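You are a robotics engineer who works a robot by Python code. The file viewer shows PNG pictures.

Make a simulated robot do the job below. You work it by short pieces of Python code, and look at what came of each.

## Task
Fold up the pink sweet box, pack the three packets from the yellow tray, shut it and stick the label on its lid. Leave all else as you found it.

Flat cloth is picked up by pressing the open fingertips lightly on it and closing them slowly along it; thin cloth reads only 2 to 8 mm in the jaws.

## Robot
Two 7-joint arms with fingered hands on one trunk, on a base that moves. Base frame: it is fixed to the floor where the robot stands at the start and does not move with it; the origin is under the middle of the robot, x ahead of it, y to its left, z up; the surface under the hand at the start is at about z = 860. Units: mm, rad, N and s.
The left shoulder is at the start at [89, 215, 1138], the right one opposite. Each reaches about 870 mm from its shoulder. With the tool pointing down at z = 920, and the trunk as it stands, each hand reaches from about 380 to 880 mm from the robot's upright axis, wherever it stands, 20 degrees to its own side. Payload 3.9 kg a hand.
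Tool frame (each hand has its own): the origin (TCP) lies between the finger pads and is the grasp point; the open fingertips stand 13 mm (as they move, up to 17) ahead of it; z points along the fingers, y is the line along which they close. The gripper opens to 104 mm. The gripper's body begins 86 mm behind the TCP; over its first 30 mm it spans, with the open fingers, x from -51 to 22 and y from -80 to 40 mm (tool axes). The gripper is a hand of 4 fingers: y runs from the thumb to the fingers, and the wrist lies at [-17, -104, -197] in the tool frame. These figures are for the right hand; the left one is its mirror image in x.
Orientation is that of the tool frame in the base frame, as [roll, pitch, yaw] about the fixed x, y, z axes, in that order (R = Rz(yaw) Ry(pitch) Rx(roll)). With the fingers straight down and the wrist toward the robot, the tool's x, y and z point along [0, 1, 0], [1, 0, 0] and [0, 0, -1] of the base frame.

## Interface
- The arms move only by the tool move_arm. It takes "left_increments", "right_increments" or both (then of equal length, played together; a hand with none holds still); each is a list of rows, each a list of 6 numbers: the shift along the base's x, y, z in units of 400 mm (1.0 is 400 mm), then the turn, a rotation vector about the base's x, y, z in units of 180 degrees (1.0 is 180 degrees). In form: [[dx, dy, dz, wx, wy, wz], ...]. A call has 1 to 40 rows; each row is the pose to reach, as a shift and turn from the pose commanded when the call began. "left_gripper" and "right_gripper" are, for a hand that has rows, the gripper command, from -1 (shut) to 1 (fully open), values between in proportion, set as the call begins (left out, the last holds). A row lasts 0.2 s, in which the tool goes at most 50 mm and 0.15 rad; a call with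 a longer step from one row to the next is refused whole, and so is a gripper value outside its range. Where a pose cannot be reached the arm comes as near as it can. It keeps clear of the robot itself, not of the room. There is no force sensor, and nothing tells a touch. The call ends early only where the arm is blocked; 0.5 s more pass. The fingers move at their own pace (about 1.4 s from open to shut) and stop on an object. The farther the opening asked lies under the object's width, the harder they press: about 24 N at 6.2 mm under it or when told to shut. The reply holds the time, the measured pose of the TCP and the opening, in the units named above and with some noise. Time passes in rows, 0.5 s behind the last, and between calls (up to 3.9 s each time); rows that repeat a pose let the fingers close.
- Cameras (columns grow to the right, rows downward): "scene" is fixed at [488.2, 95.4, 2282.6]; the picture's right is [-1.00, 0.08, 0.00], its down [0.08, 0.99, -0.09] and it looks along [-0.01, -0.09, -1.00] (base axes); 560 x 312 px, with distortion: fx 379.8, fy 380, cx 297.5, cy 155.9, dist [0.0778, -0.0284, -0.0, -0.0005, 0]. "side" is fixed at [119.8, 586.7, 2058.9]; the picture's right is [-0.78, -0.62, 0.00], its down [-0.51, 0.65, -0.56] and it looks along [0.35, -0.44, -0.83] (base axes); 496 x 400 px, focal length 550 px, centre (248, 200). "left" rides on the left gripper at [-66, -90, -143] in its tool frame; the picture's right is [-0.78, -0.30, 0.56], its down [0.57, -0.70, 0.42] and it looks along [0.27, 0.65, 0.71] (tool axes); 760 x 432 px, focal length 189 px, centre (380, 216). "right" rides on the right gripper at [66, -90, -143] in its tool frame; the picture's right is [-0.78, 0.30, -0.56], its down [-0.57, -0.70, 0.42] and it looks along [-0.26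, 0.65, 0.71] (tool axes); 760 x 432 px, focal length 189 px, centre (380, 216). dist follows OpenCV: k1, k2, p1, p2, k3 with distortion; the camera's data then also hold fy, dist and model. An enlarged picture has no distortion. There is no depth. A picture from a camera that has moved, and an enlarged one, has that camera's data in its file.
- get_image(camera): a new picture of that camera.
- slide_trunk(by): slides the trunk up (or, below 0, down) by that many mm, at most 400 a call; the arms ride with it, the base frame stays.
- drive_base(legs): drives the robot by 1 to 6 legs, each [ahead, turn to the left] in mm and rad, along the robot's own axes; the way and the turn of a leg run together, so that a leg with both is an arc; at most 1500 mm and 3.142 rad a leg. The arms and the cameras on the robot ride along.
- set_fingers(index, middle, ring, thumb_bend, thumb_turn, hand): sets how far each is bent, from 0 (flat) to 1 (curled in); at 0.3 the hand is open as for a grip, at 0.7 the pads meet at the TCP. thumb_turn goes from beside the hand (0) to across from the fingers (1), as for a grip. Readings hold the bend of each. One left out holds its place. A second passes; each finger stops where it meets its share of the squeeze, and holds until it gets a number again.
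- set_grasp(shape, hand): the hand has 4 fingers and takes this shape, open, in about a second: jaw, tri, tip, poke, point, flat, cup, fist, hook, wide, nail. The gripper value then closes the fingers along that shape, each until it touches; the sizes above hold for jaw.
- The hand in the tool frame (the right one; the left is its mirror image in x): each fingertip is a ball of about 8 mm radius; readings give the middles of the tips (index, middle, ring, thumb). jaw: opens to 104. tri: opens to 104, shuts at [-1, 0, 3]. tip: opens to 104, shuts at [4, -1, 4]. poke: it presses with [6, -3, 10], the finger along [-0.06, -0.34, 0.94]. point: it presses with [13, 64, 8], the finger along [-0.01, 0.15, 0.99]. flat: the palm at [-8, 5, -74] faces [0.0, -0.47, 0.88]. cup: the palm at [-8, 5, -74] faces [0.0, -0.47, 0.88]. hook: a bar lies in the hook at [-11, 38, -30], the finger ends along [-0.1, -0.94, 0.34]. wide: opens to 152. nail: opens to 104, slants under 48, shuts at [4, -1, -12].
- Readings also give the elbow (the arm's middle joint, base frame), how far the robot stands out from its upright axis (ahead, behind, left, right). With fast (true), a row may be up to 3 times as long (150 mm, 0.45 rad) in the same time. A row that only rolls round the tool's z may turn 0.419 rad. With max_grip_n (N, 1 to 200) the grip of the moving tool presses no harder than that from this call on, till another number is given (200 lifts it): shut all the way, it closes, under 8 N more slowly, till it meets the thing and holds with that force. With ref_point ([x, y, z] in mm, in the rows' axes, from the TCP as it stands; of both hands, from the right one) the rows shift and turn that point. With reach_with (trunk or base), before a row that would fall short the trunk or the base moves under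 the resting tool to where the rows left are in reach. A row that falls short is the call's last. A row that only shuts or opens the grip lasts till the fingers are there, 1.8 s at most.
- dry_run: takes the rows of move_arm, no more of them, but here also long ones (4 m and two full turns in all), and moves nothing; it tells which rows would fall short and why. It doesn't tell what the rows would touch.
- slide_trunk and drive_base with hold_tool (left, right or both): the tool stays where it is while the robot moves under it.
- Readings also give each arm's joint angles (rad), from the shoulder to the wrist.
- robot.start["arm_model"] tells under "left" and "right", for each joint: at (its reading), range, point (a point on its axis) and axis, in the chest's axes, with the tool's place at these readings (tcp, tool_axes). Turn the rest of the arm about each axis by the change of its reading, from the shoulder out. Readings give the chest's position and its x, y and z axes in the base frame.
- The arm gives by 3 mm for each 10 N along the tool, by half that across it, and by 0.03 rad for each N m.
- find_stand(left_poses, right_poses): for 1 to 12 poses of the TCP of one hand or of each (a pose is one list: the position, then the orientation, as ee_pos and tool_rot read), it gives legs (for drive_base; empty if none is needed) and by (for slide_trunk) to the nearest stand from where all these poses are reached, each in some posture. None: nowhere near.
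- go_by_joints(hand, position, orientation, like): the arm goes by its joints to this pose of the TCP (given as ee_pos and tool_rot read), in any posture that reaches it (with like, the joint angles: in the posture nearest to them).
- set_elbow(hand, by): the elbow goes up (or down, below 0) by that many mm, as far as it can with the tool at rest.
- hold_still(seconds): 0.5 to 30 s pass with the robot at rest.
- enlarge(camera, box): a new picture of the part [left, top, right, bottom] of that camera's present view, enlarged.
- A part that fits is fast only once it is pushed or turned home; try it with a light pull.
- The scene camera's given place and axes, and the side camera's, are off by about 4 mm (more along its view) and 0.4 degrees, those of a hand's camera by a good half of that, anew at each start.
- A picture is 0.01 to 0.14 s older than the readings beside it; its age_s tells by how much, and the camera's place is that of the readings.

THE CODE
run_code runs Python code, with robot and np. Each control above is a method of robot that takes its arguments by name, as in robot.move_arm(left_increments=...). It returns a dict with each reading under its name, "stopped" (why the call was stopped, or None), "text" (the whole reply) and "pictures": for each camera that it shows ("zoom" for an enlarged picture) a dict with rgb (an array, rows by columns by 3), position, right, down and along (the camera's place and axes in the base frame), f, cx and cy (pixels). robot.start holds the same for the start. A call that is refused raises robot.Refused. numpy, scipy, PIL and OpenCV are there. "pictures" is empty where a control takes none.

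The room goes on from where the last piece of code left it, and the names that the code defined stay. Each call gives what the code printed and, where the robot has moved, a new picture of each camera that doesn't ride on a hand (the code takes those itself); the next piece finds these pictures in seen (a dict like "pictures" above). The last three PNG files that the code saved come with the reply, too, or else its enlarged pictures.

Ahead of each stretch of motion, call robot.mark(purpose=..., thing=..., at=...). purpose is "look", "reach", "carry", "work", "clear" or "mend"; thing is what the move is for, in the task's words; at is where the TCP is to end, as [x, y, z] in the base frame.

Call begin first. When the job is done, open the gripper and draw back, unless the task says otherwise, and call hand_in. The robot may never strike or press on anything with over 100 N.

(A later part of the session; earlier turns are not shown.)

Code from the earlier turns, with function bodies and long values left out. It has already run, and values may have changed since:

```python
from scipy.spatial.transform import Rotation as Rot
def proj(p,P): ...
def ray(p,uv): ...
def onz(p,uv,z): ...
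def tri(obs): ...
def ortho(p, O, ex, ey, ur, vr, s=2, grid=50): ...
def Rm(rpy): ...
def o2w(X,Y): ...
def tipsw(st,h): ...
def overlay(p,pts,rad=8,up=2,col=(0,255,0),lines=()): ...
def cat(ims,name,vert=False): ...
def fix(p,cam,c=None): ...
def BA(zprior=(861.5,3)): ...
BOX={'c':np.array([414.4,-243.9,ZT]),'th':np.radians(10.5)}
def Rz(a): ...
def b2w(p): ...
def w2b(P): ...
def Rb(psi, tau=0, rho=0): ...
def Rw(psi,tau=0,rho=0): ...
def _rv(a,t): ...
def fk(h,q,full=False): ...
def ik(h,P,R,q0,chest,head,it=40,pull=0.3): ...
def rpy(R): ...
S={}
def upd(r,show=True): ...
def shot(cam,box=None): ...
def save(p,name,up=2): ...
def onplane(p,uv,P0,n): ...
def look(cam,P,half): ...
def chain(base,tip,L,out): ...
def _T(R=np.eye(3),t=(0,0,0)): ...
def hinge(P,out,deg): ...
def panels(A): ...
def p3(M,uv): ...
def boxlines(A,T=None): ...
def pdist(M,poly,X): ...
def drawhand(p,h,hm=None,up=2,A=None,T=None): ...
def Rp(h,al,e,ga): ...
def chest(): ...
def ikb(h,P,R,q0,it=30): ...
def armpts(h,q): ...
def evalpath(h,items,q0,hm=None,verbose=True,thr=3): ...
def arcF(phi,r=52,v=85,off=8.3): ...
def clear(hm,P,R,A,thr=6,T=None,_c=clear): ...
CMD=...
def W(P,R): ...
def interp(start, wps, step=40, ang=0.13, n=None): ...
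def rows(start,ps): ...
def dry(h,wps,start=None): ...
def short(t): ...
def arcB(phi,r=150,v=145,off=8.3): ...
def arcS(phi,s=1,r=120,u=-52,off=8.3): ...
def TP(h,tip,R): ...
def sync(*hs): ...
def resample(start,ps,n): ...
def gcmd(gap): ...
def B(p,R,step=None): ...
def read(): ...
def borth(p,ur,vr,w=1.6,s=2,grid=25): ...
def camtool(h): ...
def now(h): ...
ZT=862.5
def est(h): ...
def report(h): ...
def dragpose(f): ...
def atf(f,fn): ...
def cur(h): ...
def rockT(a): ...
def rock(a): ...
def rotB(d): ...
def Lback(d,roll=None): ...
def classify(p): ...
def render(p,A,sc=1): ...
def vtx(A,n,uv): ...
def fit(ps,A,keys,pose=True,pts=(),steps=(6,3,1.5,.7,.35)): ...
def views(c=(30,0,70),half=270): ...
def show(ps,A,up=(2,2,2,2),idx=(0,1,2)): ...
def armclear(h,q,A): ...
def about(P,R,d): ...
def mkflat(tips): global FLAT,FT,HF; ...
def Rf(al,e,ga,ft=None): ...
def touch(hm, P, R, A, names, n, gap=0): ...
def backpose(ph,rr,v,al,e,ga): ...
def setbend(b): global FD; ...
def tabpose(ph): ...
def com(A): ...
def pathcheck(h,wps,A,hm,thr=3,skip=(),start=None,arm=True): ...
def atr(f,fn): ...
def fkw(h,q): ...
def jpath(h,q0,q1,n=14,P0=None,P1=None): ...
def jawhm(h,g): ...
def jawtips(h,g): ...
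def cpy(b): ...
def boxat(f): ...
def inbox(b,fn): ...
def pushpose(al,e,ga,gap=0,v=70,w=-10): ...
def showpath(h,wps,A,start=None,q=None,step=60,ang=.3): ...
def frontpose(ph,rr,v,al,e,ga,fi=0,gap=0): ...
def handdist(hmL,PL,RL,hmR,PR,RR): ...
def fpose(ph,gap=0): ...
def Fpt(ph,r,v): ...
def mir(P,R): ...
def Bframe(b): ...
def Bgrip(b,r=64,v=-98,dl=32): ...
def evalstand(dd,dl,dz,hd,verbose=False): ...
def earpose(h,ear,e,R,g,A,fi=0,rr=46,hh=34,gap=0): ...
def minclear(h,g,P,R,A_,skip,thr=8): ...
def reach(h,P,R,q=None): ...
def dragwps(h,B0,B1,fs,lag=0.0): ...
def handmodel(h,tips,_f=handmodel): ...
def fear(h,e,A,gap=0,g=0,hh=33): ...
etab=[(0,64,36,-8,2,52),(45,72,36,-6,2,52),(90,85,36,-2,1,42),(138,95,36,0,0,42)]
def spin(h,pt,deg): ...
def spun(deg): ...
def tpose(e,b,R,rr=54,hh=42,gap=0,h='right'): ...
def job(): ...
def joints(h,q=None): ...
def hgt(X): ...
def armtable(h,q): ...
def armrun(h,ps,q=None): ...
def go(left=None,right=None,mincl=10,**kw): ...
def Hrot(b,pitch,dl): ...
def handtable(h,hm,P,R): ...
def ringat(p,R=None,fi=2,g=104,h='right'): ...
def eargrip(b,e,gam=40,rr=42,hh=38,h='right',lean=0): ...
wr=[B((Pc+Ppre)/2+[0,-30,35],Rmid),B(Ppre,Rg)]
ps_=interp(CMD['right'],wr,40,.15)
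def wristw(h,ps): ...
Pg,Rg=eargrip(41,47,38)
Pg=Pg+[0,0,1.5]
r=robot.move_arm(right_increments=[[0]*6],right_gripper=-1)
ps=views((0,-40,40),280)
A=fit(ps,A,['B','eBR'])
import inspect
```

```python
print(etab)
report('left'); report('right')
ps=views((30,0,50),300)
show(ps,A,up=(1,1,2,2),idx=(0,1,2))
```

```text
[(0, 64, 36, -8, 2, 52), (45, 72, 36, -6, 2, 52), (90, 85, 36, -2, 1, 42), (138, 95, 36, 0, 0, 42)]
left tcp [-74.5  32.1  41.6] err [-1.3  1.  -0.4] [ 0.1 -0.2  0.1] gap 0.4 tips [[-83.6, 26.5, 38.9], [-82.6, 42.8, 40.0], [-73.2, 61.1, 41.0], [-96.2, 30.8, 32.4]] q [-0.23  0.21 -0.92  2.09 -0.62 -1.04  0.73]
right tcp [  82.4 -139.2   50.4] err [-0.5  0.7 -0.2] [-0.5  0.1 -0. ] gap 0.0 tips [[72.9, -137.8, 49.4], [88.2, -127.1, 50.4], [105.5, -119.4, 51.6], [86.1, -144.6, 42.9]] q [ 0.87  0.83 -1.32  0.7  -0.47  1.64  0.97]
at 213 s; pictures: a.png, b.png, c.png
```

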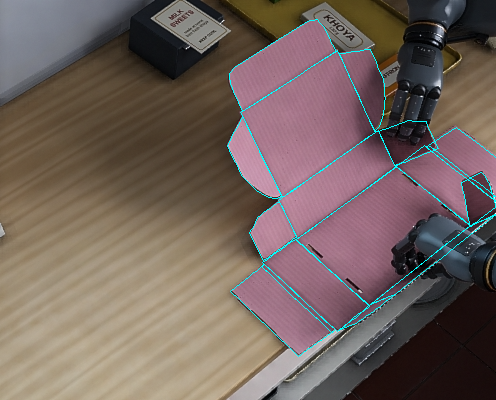

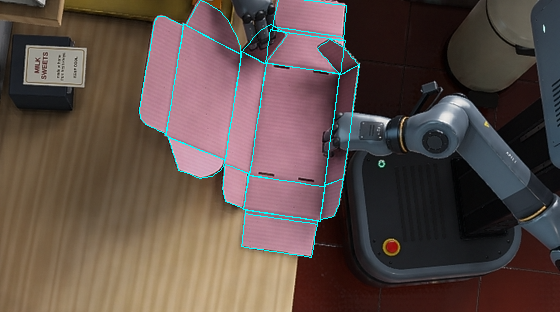

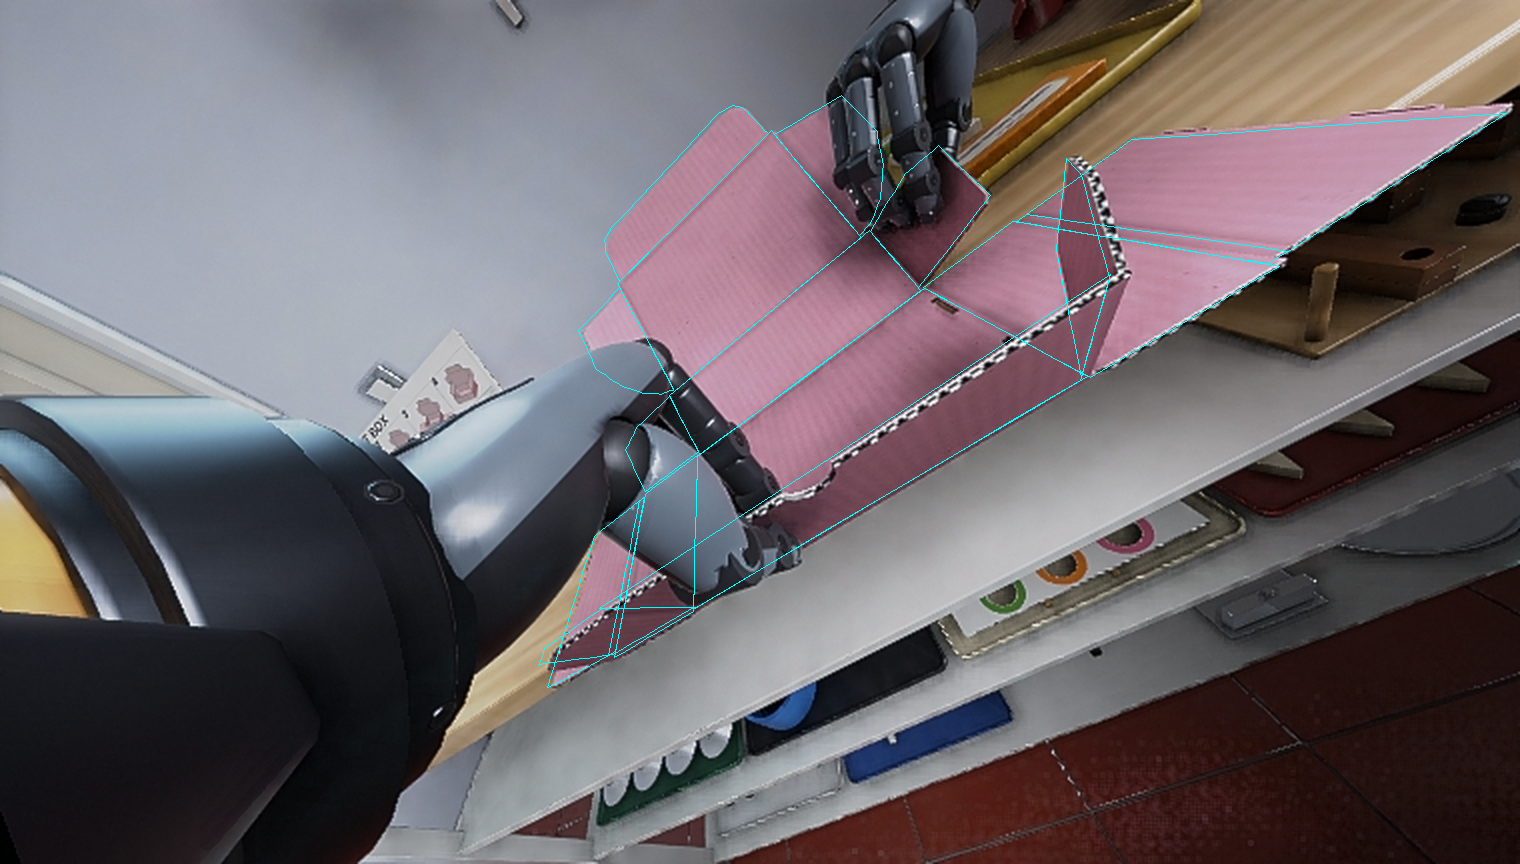

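```python
hmR=jawhm('right',0); hmL=jawhm('left',0)
def egw(b,e,gam=38,dz=1.5,**k):
    P,R=eargrip(b,e,gam,**k); return P+np.array([0,0,dz]),R
seq=[(41,47),(50,49),(60,51),(70,53),(80,55),(92,57)]
q=np.array(S['right_joint angles']); ch,hd=chest()
for b,e in seq:
    P,R=egw(b,e); A_=dict(A,B=b,eBR=e)
    Pw,Rw=W(P,R)[:2]
    q,er,m,el=ik('right',Pw,Rw,q,ch,hd,it=20)
    print(b,e,P.round(1),round(er),round(m,2),q.round(2),armtable('right',q),clear(hmR,P,R,A_,10),armclear('right',q,A_),handdist(hmL,*CMD['left'],hmR,Pw,Rw))
print(short(dry('right',[B(*egw(b,e)) for b,e in seq[1:]])))
save(ps[3],'a.png',2)
```

```text
41 47 [  82.  -140.6   50.6] 0 0.38 [ 0.89  0.85 -1.38  0.72 -0.41  1.63  0.95] 50 {'index2-eBR': 7.0, 'index3-eBR': 0.4, 'middle2-eBR': 5.9, 'middle3-eBR': 0.4, 'ring3-eBR': 0.4, 'th2-eBR': 2.6, 'th3-eBR': -0.9} 97.0 (187, 'index1', 'index2')
50 49 [  73.6 -139.6   52. ] 0 0.61 [ 0.84  1.03 -1.33  1.03 -0.47  1.39  0.92] 71 {'index2-eBR': 6.9, 'index3-eBR': 0.2, 'middle2-eBR': 5.8, 'middle3-eBR': 0.2, 'ring3-eBR': 0.2, 'th2-eBR': 2.8, 'th3-eBR': -0.7} 98.0 (178, 'index1', 'index2')
60 51 [  64.2 -138.4   51.7] 0 0.84 [ 0.78  1.17 -1.28  1.29 -0.53  1.17  0.88] 118 {'index2-eBR': 6.7, 'index3-eBR': 0.1, 'middle2-eBR': 5.6, 'middle3-eBR': 0.1, 'ring3-eBR': 0.1, 'th2-eBR': 2.9, 'th3-eBR': -0.6} 99.0 (168, 'index1', 'index1')
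70 53 [  55.  -137.3   49.7] 0 1.01 [ 0.69  1.28 -1.23  1.5  -0.59  0.95  0.82] 118 {'index2-eBR': 6.5, 'index3-eBR': -0.1, 'middle2-eBR': 5.5, 'middle3-eBR': -0.1, 'ring3-eBR': -0.1, 'th2-eBR': 3.1, 'th3-eBR': -0.4} 99.0 (157, 'index1', 'ring1')
80 55 [  46.2 -136.1   45.9] 0 0.84 [ 0.59  1.36 -1.17  1.67 -0.63  0.73  0.73] 109 {'index2-eBR': 6.4, 'index3-eBR': -0.3, 'middle2-eBR': 5.3, 'middle3-eBR': -0.3, 'ring3-eBR': -0.3, 'th2-eBR': 3.2, 'th3-eBR': -0.2} 100.0 (144, 'index1', 'ring1')
92 57 [  37.  -134.9   39.2] 0 0.69 [ 0.44  1.41 -1.1   1.83 -0.66  0.47  0.57] 88 {'index1-eFR': 9.0, 'index2-eBR': 6.2, 'index3-eBR': -0.4, 'middle2-eBR': 5.1, 'middle3-eBR': -0.4, 'ring3-eBR': -0.4, 'th2-eBR': 3.4, 'th3-eBR': -0.1} 101.0 (131, 'index1', 'ring1')
every row is in reach
at 213 s; pictures: scene, side, a.png
```

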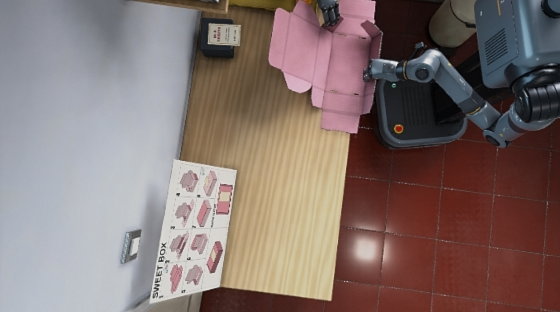

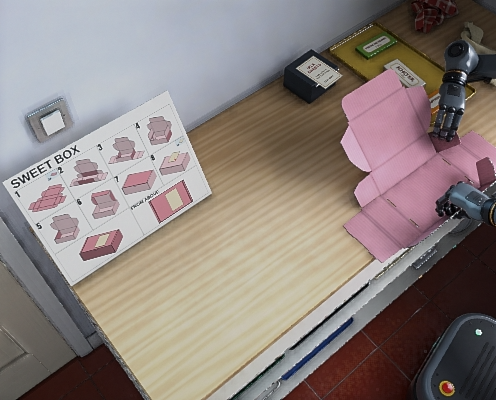

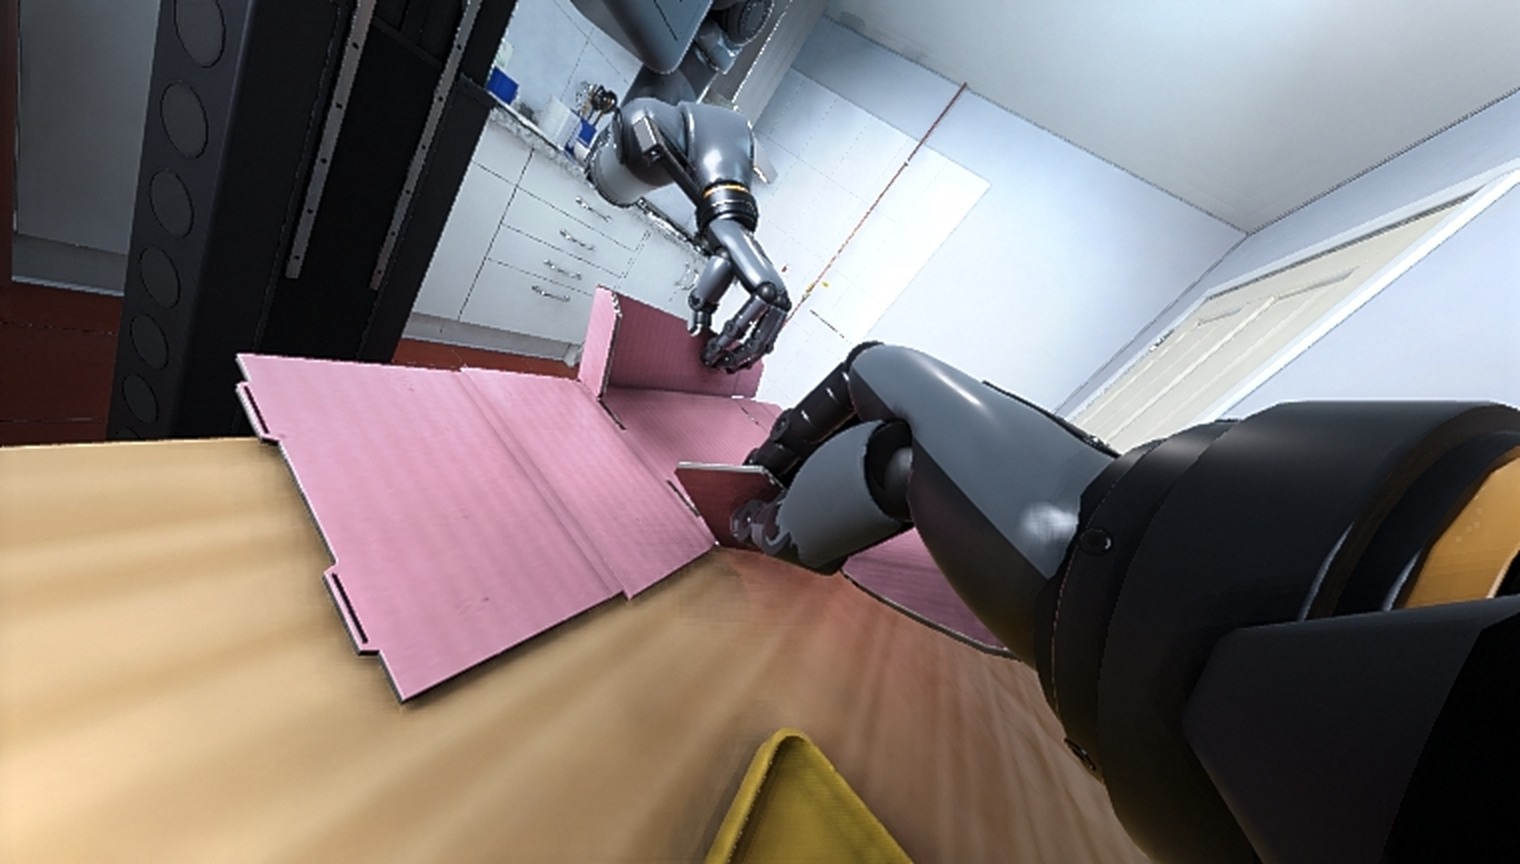

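```python
robot.mark(purpose='work',thing='back wall of the pink sweet box',at=b2w(egw(80,55)[0]).tolist())
go(right=[B(*egw(b,e)) for b,e in [(45,48),(50,49),(55,50),(60,51),(65,52),(70,53),(75,54),(80,55)]])
ps=views((30,0,90),300)
A.update(B=78,eBR=55)
A=fit(ps,A,['B','lid','eBR','F','eFR'])
show(ps,A,up=(2,2,2,2),idx=(0,2,3))
```

```text
right arm over table 60 margin 0.48
t 215.6 rows 8
right tcp [  45.1 -136.3   45.3] err [-1.2 -0.2 -0.6] [-0.4  0.2 -0.5] gap 0.0 tips [[38.8, -133.6, 38.0], [51.4, -125.9, 49.0], [65.9, -120.1, 60.6], [51.4, -142.8, 42.4]] q [ 0.57  1.35 -1.14  1.67 -0.66  0.73  0.76]
{'B': 76.6, 'lid': 0.7, 'wL': 17, 'wR': 0, 'tuck': 0, 'SL': 0, 'SR': 0, 'F': 65.6, 'eFL': 0.0, 'eFR': 58.2, 'eBR': 68.1} shift [-0.8 -1.8  0. ] dth -0.86 edge u -35.8
at 216 s; pictures: scene, side, a.png, b.png, c.png
```

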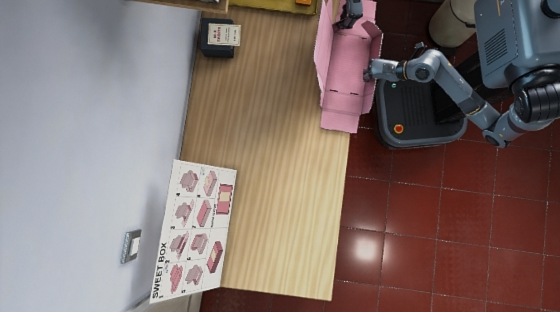

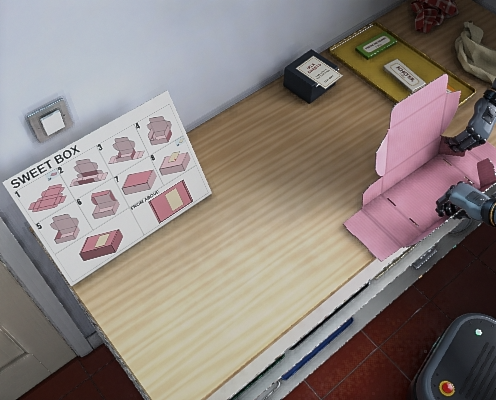

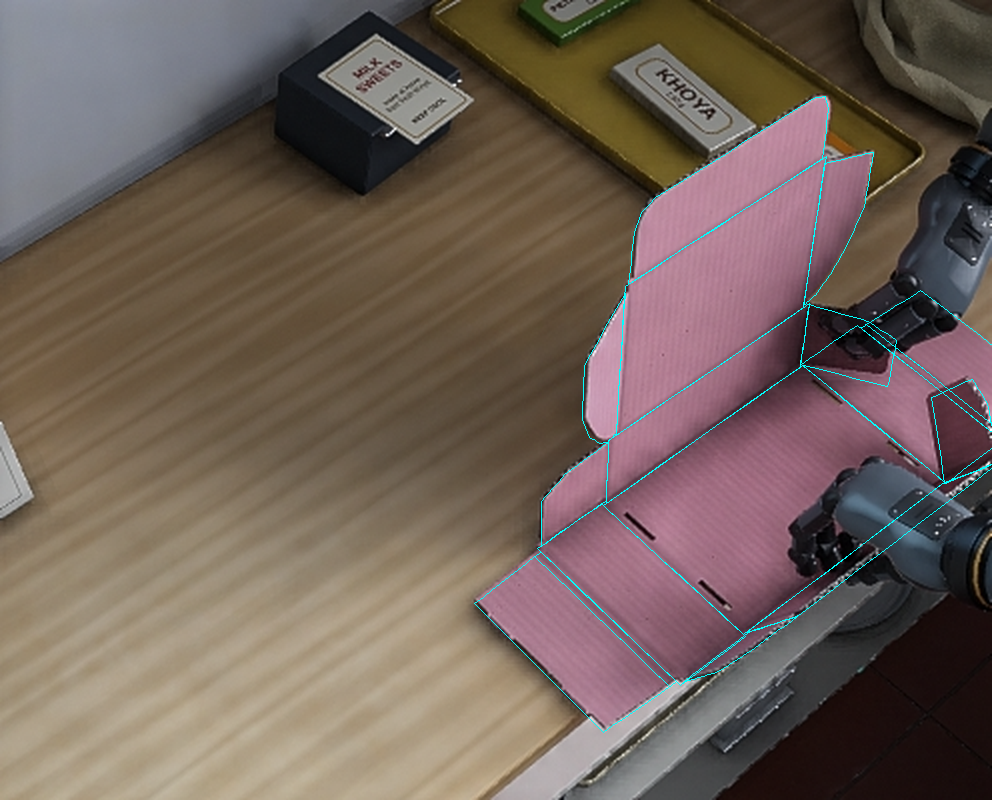

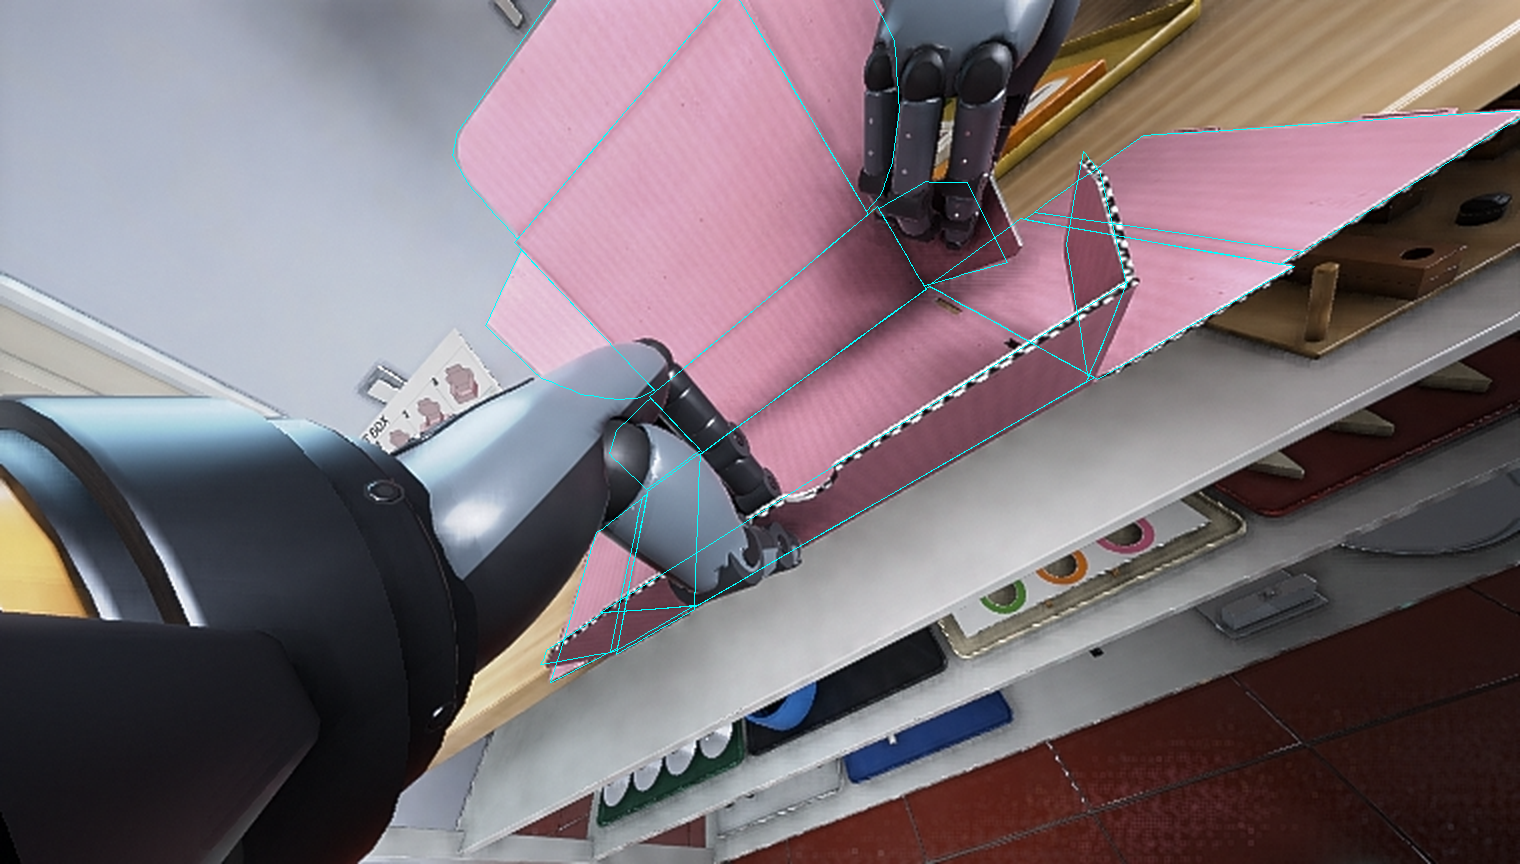

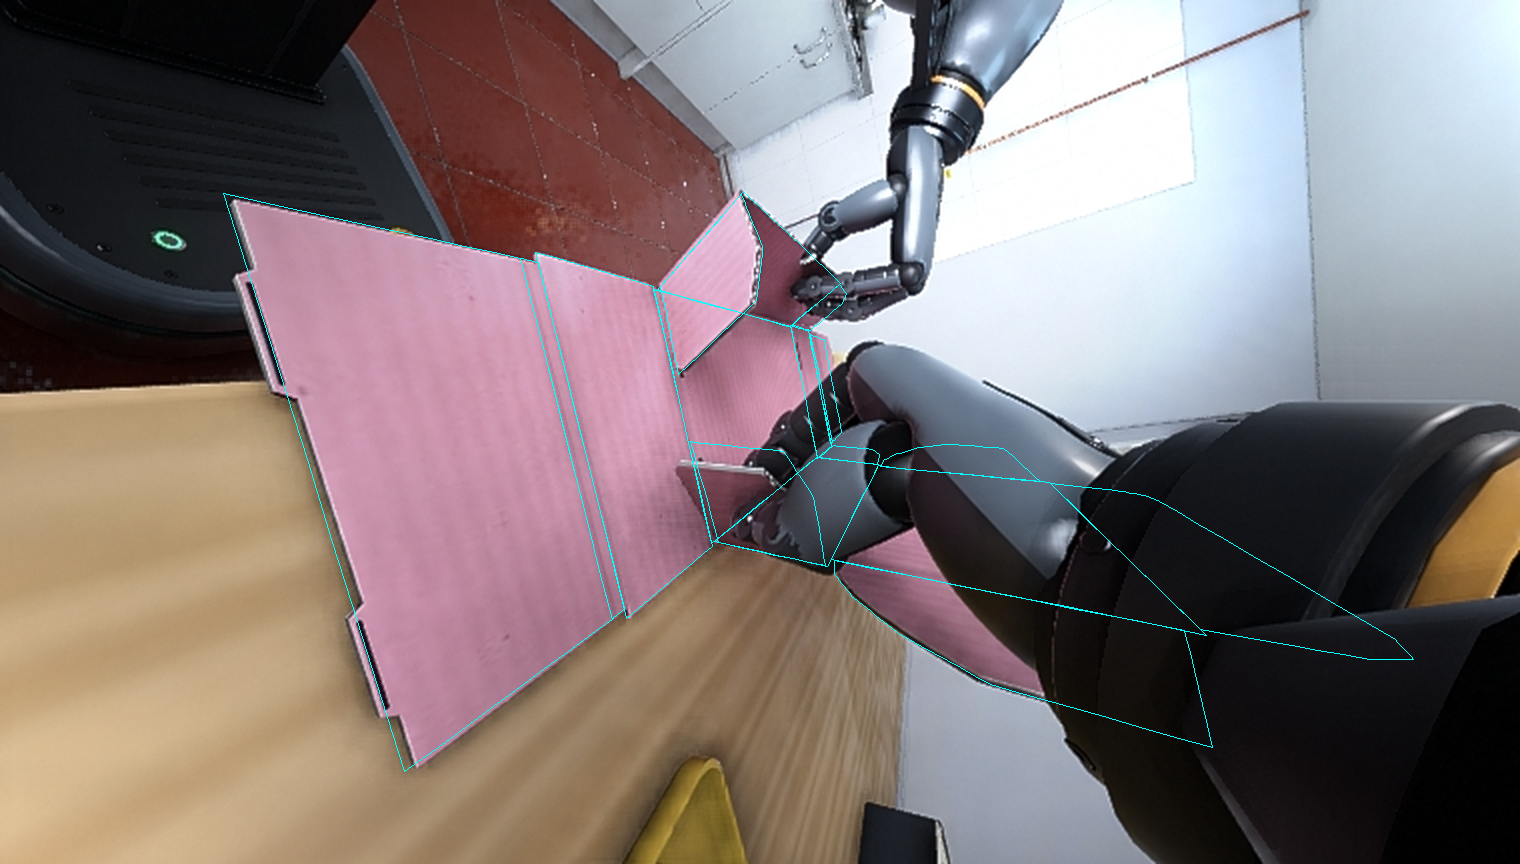

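```python
A.update(eBR=55,F=67)
def Brot(pose,deg,dz=0):
    P,R=pose; Q=Rot.from_rotvec([0,-np.radians(deg),0]).as_matrix(); c=np.array([73.5,0,1.]); return c+Q@(P-c)+[0,0,dz],Q@R
G77=cur('right'); print(G77[0])
w=[Brot(G77,5),Brot(G77,10),Brot(G77,14.5),Brot(G77,14.5,-4)]
for p in w: print(p[0].round(1),clear(hmR,*p,dict(A,B=91),8))
robot.mark(purpose='work',thing='back wall of the pink sweet box',at=b2w(w[-1][0]).tolist())
go(right=[B(*p) for p in w])
ps=views((30,0,90),300)
A.update(B=91)
A=fit(ps,A,['B','lid','F'])
show(ps,A,up=(2,2,2,2),idx=(0,2,3))
```

```text
[  49.06 -133.57   45.9 ]
[  45.2 -133.6   43.6] {'ring3-B': 2.9, 'ring3-lid': 7.7, 'index2-eBR': 3.8, 'index3-eBR': -1.9, 'middle2-eBR': 2.2, 'middle3-eBR': -2.3, 'ring3-eBR': -3.0, 'th2-eBR': 6.3, 'th3-eBR': 1.6, 'ring3-wR': 7.5}
[  41.6 -133.6   41. ] {'index2-eBR': 6.2, 'index3-eBR': -0.2, 'middle2-eBR': 5.2, 'middle3-eBR': -0.1, 'ring3-eBR': 0.0, 'th2-eBR': 3.5, 'th3-eBR': -0.3}
[  38.6 -133.6   38.3] {'index1-eFR': 6.2, 'index3-eBR': 1.2, 'middle2-eBR': 7.8, 'middle3-eBR': 1.9, 'ring3-eBR': 2.6, 'th2-eBR': 1.1, 'th3-eBR': -2.0}
[  38.6 -133.6   34.3] {'index1-eFR': 3.5, 'palm-eFR': 7.0, 'index3-eBR': 1.3, 'middle2-eBR': 7.8, 'middle3-eBR': 1.9, 'ring3-eBR': 2.7, 'th1-eBR': 7.2, 'th2-eBR': 1.0, 'th3-eBR': -2.1}
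right arm over table 81 margin 0.69
t 216.8 rows 4
right tcp [  36.9 -134.2   36.6] err [-1.7 -0.7  2.2] [ 0.   0.  -0.5] gap 0.0 tips [[32.6, -131.6, 28.0], [41.9, -123.7, 41.9], [52.9, -117.8, 56.7], [43.8, -140.7, 35.4]] q [ 0.39  1.4  -1.05  1.83 -0.7   0.48  0.54]
{'B': 91.0, 'lid': 0.0, 'wL': 17, 'wR': 0, 'tuck': 0, 'SL': 0, 'SR': 0, 'F': 66.2, 'eFL': 0.0, 'eFR': 58.2, 'eBR': 55} shift [0.1 0.9 0. ] dth 0.18 edge u -35.9
at 217 s; pictures: scene, side, a.png, b.png, c.png
```

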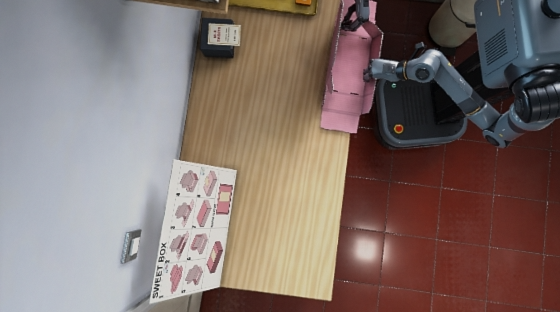

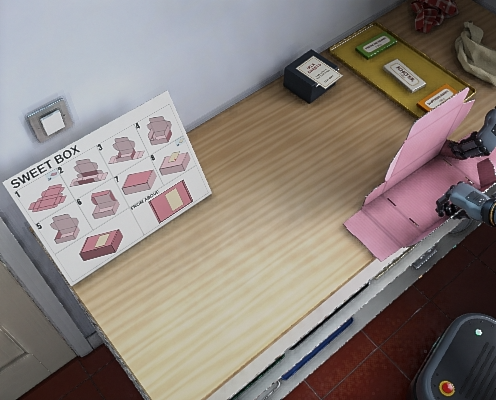

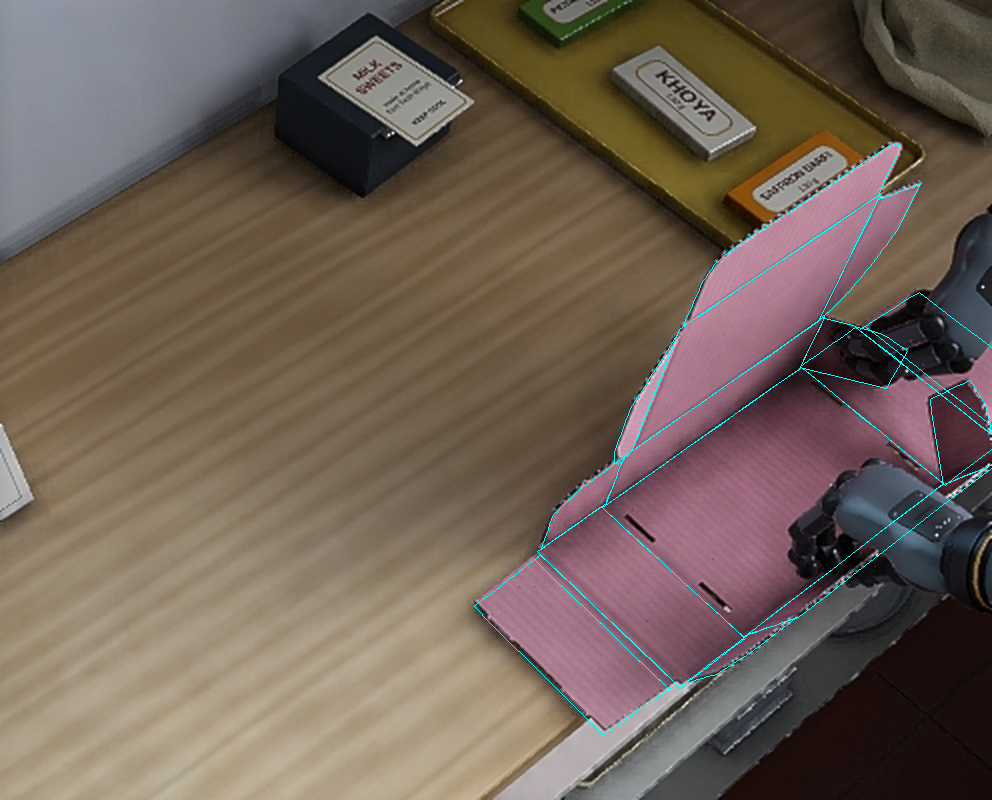

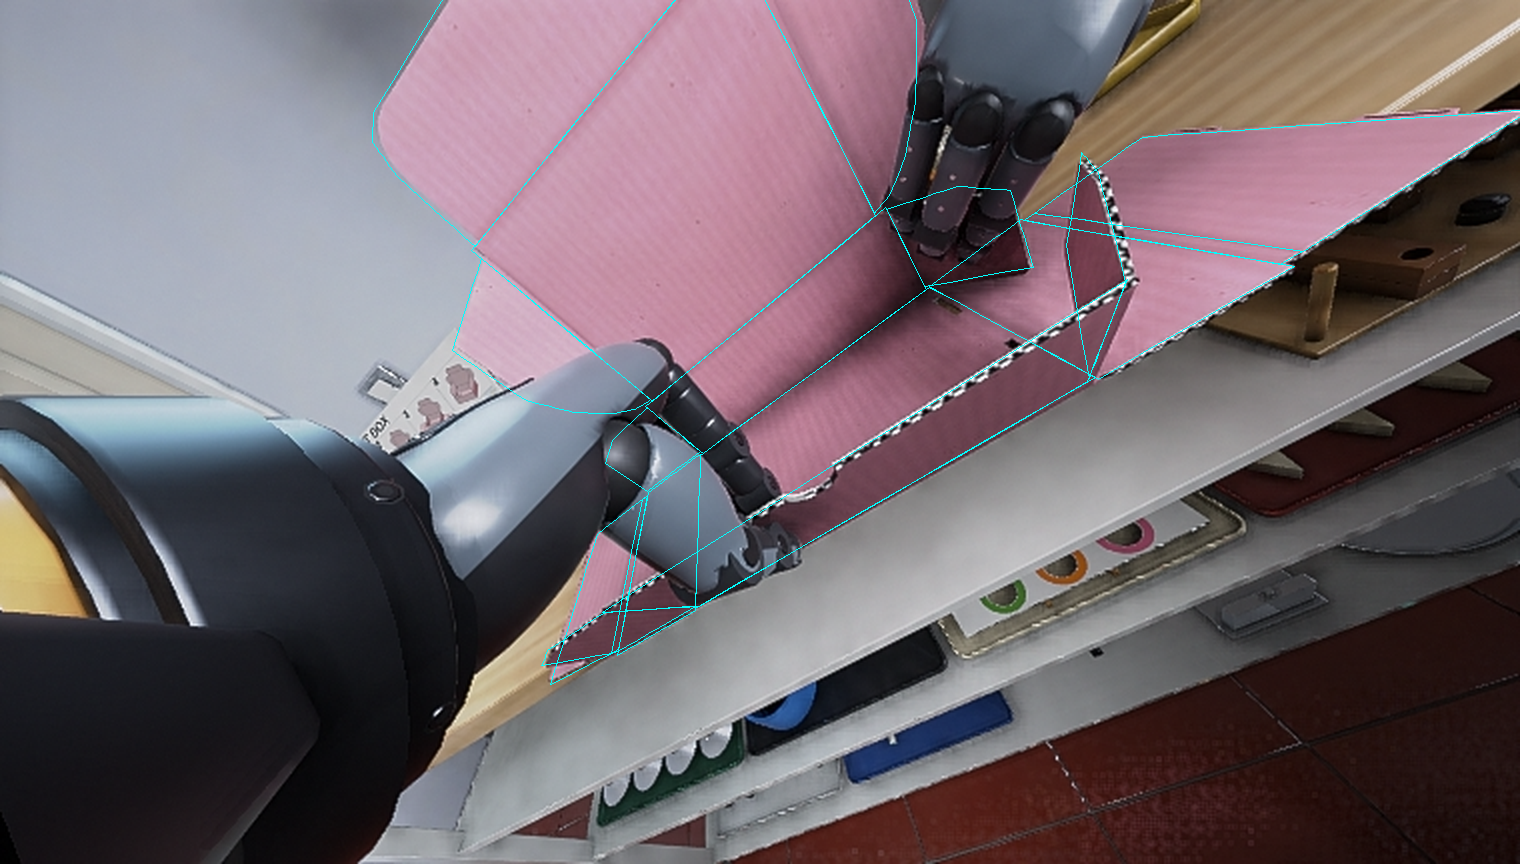

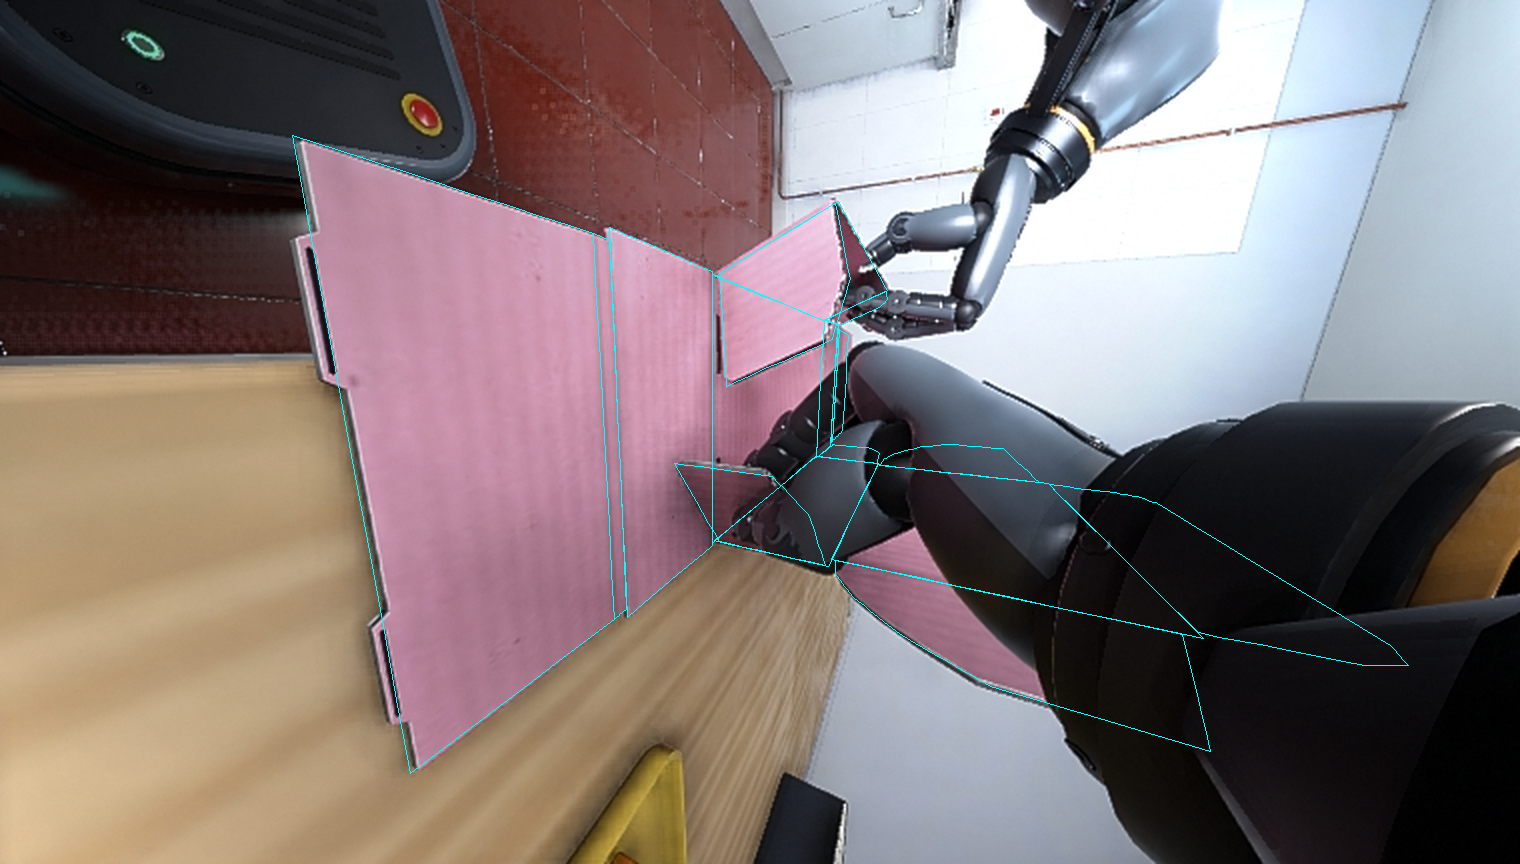

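```python
A.update(F=70)
def fpinch(e,A,gam=0,lean=0,rr=42,hh=38,off=0,s=1,tw=0):
    # jaw astride front ear; y = inner normal
    ear='eFL' if s>0 else 'eFR'; A_=dict(A); A_[ear]=e; M,_=panels(A_)[ear]
    n=M[:3,2]; up=-M[:3,0]; d=M[:3,1]*s
    g=np.radians(gam); z=-up*np.cos(g)+d*np.sin(g); y=n
    R=np.stack([np.cross(y,z),y,z],1); R=_rv(R[:,0],np.radians(lean))@R; R=_rv(up,np.radians(tw))@R
    C=p3(M,(-73.5-hh,s*(112+rr)))[0]
    return C+n*off,R,A_
ch,hd=chest()
for lean in (0,-12):
  q=np.array(S['left_joint angles'])
  for e in (0,20,40,60,80,100,115,130):
    P,R,A_=fpinch(e,A,gam=-10+e*0.15,lean=lean,rr=44)
    Pw,Rw=W(P,R)[:2]; q,er,m,el=ik('left',Pw,Rw,q,ch,hd,it=25)
    print(lean,e,P.round(),round(er),round(m,2),q.round(2),armtable('left',q),clear(jawhm('left',10),P,R,A_,5),handdist(jawhm('left',10),Pw,Rw,hmR,*CMD['right']))
```

```text
0 0 [-86. 156.  37.] 0 0.26 [-0.33  0.65 -0.6   2.26 -0.12 -0.65  0.71] 610 {'index3-eFL': 4.6, 'middle3-eFL': 4.5, 'th3-eFL': 4.8} (255, 'index2', 'ring1')
0 20 [-72. 153.  42.] 0 0.26 [-0.08  0.94 -0.72  2.25  0.12 -0.59  0.57] 628 {'index3-eFL': 4.6, 'middle3-eFL': 4.5, 'th3-eFL': 4.8} (238, 'index1', 'ring1')
0 40 [-60. 146.  46.] 0 0.27 [ 0.23  1.14 -0.94  2.24  0.37 -0.49  0.35] 632 {'index3-eFL': 4.6, 'middle3-eFL': 4.5, 'th3-eFL': 4.8} (220, 'index1', 'ring1')
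0 60 [-51. 134.  50.] 0 0.29 [ 0.61  1.24 -1.23  2.23  0.66 -0.41  0.01] 633 {'index3-eFL': 4.6, 'middle3-eFL': 4.5, 'th3-eFL': 4.8} (204, 'index1', 'ring1')
0 80 [-46. 120.  52.] 0 0.3 [ 0.96  1.23 -1.49  2.21  1.05 -0.38 -0.46] 637 {'index3-eFL': 4.6, 'middle3-eFL': 4.5, 'th3-eFL': 4.8} (186, 'ring1', 'ring1')
0 100 [-46. 104.  52.] 0 0.34 [ 1.14  1.17 -1.57  2.17  1.44 -0.48 -0.99] 642 {'index3-eFL': 4.6, 'middle3-eFL': 4.5, 'th3-eFL': 4.8} (164, 'ring1', 'ring1')
0 115 [-49.  93.  50.] 0 0.38 [ 1.15  1.11 -1.52  2.13  1.59 -0.63 -1.31] 198 {'index1-F': 3.1, 'index2-F': 4.6, 'index3-eFL': 4.6, 'middle3-eFL': 4.5, 'th3-eFL': 4.8} (155, 'ring1', 'ring1')
0 130 [-55.  84.  48.] 0 0.41 [ 1.13  1.04 -1.46  2.1   1.65 -0.8  -1.56] 200 {'index1-F': -6.1, 'index2-F': -6.6, 'index3-F': 2.7, 'index3-eFL': 4.6, 'middle3-eFL': 4.5, 'th3-eFL': 4.8} (153, 'ring2', 'ring1')
-12 0 [-86. 156.  37.] 0 0.38 [-0.46  0.55 -0.57  2.14 -0.52 -0.32  0.95] 564 {'th3-eFL': 3.9} (257, 'index2', 'ring1')
-12 20 [-72. 153.  42.] 0 0.39 [-0.2   0.91 -0.7   2.12 -0.35 -0.24  0.92] 573 {'th3-eFL': 3.9} (244, 'index2', 'ring1')
-12 40 [-60. 146.  46.] 0 0.43 [ 0.15  1.17 -0.95  2.08 -0.23 -0.09  0.87] 587 {'th3-eFL': 3.9} (228, 'index1', 'ring1')
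-12 60 [-51. 134.  50.] 0 0.51 [ 0.6   1.27 -1.33  2.01 -0.21  0.1   0.82] 603 {'th3-eFL': 3.9} (213, 'index1', 'ring1')
-12 80 [-46. 120.  52.] 0 0.63 [ 0.95  1.24 -1.62  1.89 -0.34  0.31  0.86] 613 {'th3-eFL': 3.9} (195, 'ring1', 'ring1')
-12 100 [-46. 104.  52.] 0 0.76 [ 1.1   1.14 -1.68  1.75 -0.57  0.56  0.89] 194 {'th3-eFL': 3.9} (173, 'ring1', 'ring1')
-12 115 [-49.  93.  50.] 0 0.85 [ 1.12  1.05 -1.63  1.66 -0.73  0.75  0.88] 147 {'ring3-eFL': 4.9, 'th3-eFL': 3.9} (161, 'ring2', 'ring1')
-12 130 [-55.  84.  48.] 0 0.93 [ 1.14  0.97 -1.59  1.59 -0.86  0.94  0.81] 157 {'index1-F': 0.8, 'index2-F': -1.4, 'index3-F': 4.1, 'ring3-eFL': 4.9, 'th3-eFL': 3.9} (156, 'ring2', 'ring1')
at 217 s; pictures: none, as the robot has not moved
```

```python
ch,hd=chest(); h0=jawhm('left',1.5)
for gam in (-25,-15,-5,5):
  for lean in (4,0,-6,-12):
    q=np.array(S['left_joint angles']); ms=[];j6=[];dq=0;ers=[]
    for e in range(0,126,10):
        P,R,A_=fpinch(e,A,gam=gam,lean=lean,rr=40)
        Pw,Rw=W(P,R)[:2]; q2,er,m,el=ik('left',Pw,Rw,q,ch,hd,it=25)
        if e: dq=max(dq,abs(q2-q).max())
        q=q2; ms.append(m); j6.append(q[5]); ers.append(er)
    P,R,A_=fpinch(125,A,gam=gam,lean=lean,rr=40)
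    print(gam,lean,'m',round(min(ms),2),'err',round(max(ers)),'j6',round(max(j6),2),'dq',round(dq,2),{k:v for k,v in clear(h0,P,R,A_,5).items() if 'eFL' not in k or k[-5]!='3'},short(dry('left',[B(*fpinch(e,A,gam=gam,lean=lean,rr=40)[:2]) for e in range(0,126,25)]))[:60])
```

```text
-25 4 m 0.26 err 0 j6 -0.43 dq 0.28 {'th2-eFL': 2.5} every row is in reach
-25 0 m 0.28 err 0 j6 -0.1 dq 0.54 {'th2-eFL': 3.9} every row is in reach
-25 -6 m 0.33 err 0 j6 1.24 dq 0.41 {'middle2-eFL': 5.0} every row is in reach
-25 -12 m 0.39 err 0 j6 1.28 dq 0.29 {'index2-eFL': 4.2, 'middle2-eFL': 3.3, 'ring-wL': -0.0} every row is in reach
-15 4 m 0.24 err 0 j6 -0.55 dq 0.23 {'th2-eFL': 2.5} every row is in reach
-15 0 m 0.26 err 0 j6 -0.28 dq 0.39 {'th2-eFL': 3.9} every row is in reach
-15 -6 m 0.31 err 0 j6 1.08 dq 0.38 {'middle2-eFL': 5.0} every row is in reach
-15 -12 m 0.38 err 0 j6 1.15 dq 0.27 {'index2-eFL': 4.2, 'middle2-eFL': 3.3} every row is in reach
-5 4 m 0.24 err 0 j6 -0.63 dq 0.22 {'index1-F': 1.1, 'index2-F': 1.8, 'th2-eFL': 2.5} every row is in reach
-5 0 m 0.26 err 0 j6 -0.35 dq 0.33 {'index1-F': 3.4, 'index2-F': 3.7, 'th2-eFL': 3.9} every row is in reach
-5 -6 m 0.31 err 0 j6 0.9 dq 0.36 {'middle2-eFL': 5.0} every row is in reach
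-5 -12 m 0.38 err 0 j6 1.02 dq 0.24 {'index2-eFL': 4.2, 'middle2-eFL': 3.3} every row is in reach
5 4 m 0.24 err 0 j6 -0.6 dq 0.23 {'index1-F': -4.1, 'index2-F': -2.9, 'th2-eFL': 2.5} every row is in reach
5 0 m 0.26 err 0 j6 -0.32 dq 0.34 {'index1-F': -1.8, 'index2-F': -1.3, 'th2-eFL': 3.9} every row is in reach
5 -6 m 0.32 err 0 j6 0.71 dq 0.32 {'index1-F': 1.4, 'index2-F': 1.2, 'middle2-eFL': 5.0} every row is in reach
5 -12 m 0.39 err 0 j6 0.9 dq 0.21 {'index1-F': 4.5, 'index2-F': 3.3, 'index2-eFL': 4.2, 'middle2-eFL': 3.3} every row is in reach
at 217 s; pictures: scene, side
```

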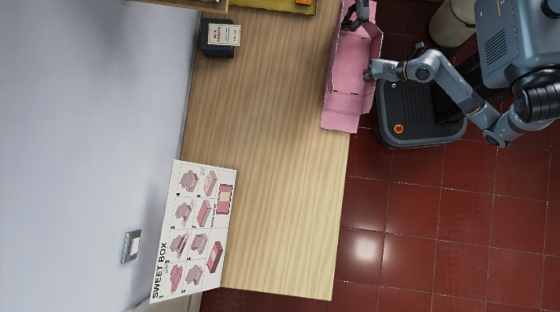

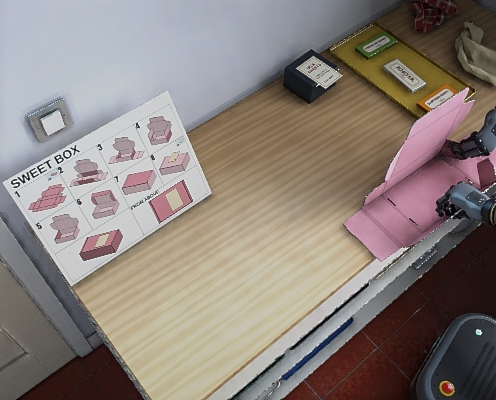

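```python
A.update(F=72)
FP=dict(gam=-10,lean=2,rr=40,hh=40)
P0,R0=cur('left'); P1,R1,_=fpinch(0,A,**FP); print(P0,P1)
w=[B(P0+[-1,0,0.5],R0),B(P0+[-3,1,1],R0),B(P0+[-7,12,1],R0),B((P1[0],80,P1[2]+2),R1),B(P1,R1)]
pathcheck('left',w,A,jawhm('left',34),thr=5)
robot.mark(purpose='reach',thing='left front ear of the pink sweet box',at=b2w(P1).tolist())
go(left=w,lg=34)
ps=views((0,40,50),280)
A=fit(ps,A,['B','F','eFL'])
show(ps,A,up=(2,2,2,2),idx=(0,2,3))
```

```text
[-72.84  31.11  41.94] [-85.86 152.    39.04]
left clear: {'th3-F': (4.2, 0.0)} | every row is in reach
left arm over table 580 margin 0.23
t 219.4 rows 7
left tcp [-88.9 153.8  39.2] err [-3.   1.8  0.1] [-0.  -0.2  0. ] gap 35.3 tips [[-63.4, 144.3, 43.7], [-63.9, 163.4, 40.5], [-63.7, 186.0, 40.1], [-113.1, 154.4, 29.0]] q [-0.31  0.6  -0.58  2.29 -0.02 -0.78  0.61]
{'B': 91.3, 'lid': 0.0, 'wL': 17, 'wR': 0, 'tuck': 0, 'SL': 0, 'SR': 0, 'F': 63.1, 'eFL': 0.2, 'eFR': 58.2, 'eBR': 55} shift [-1.6  1.1  0. ] dth 0.38 edge u -34.4
at 219 s; pictures: scene, side, a.png, b.png, c.png
```

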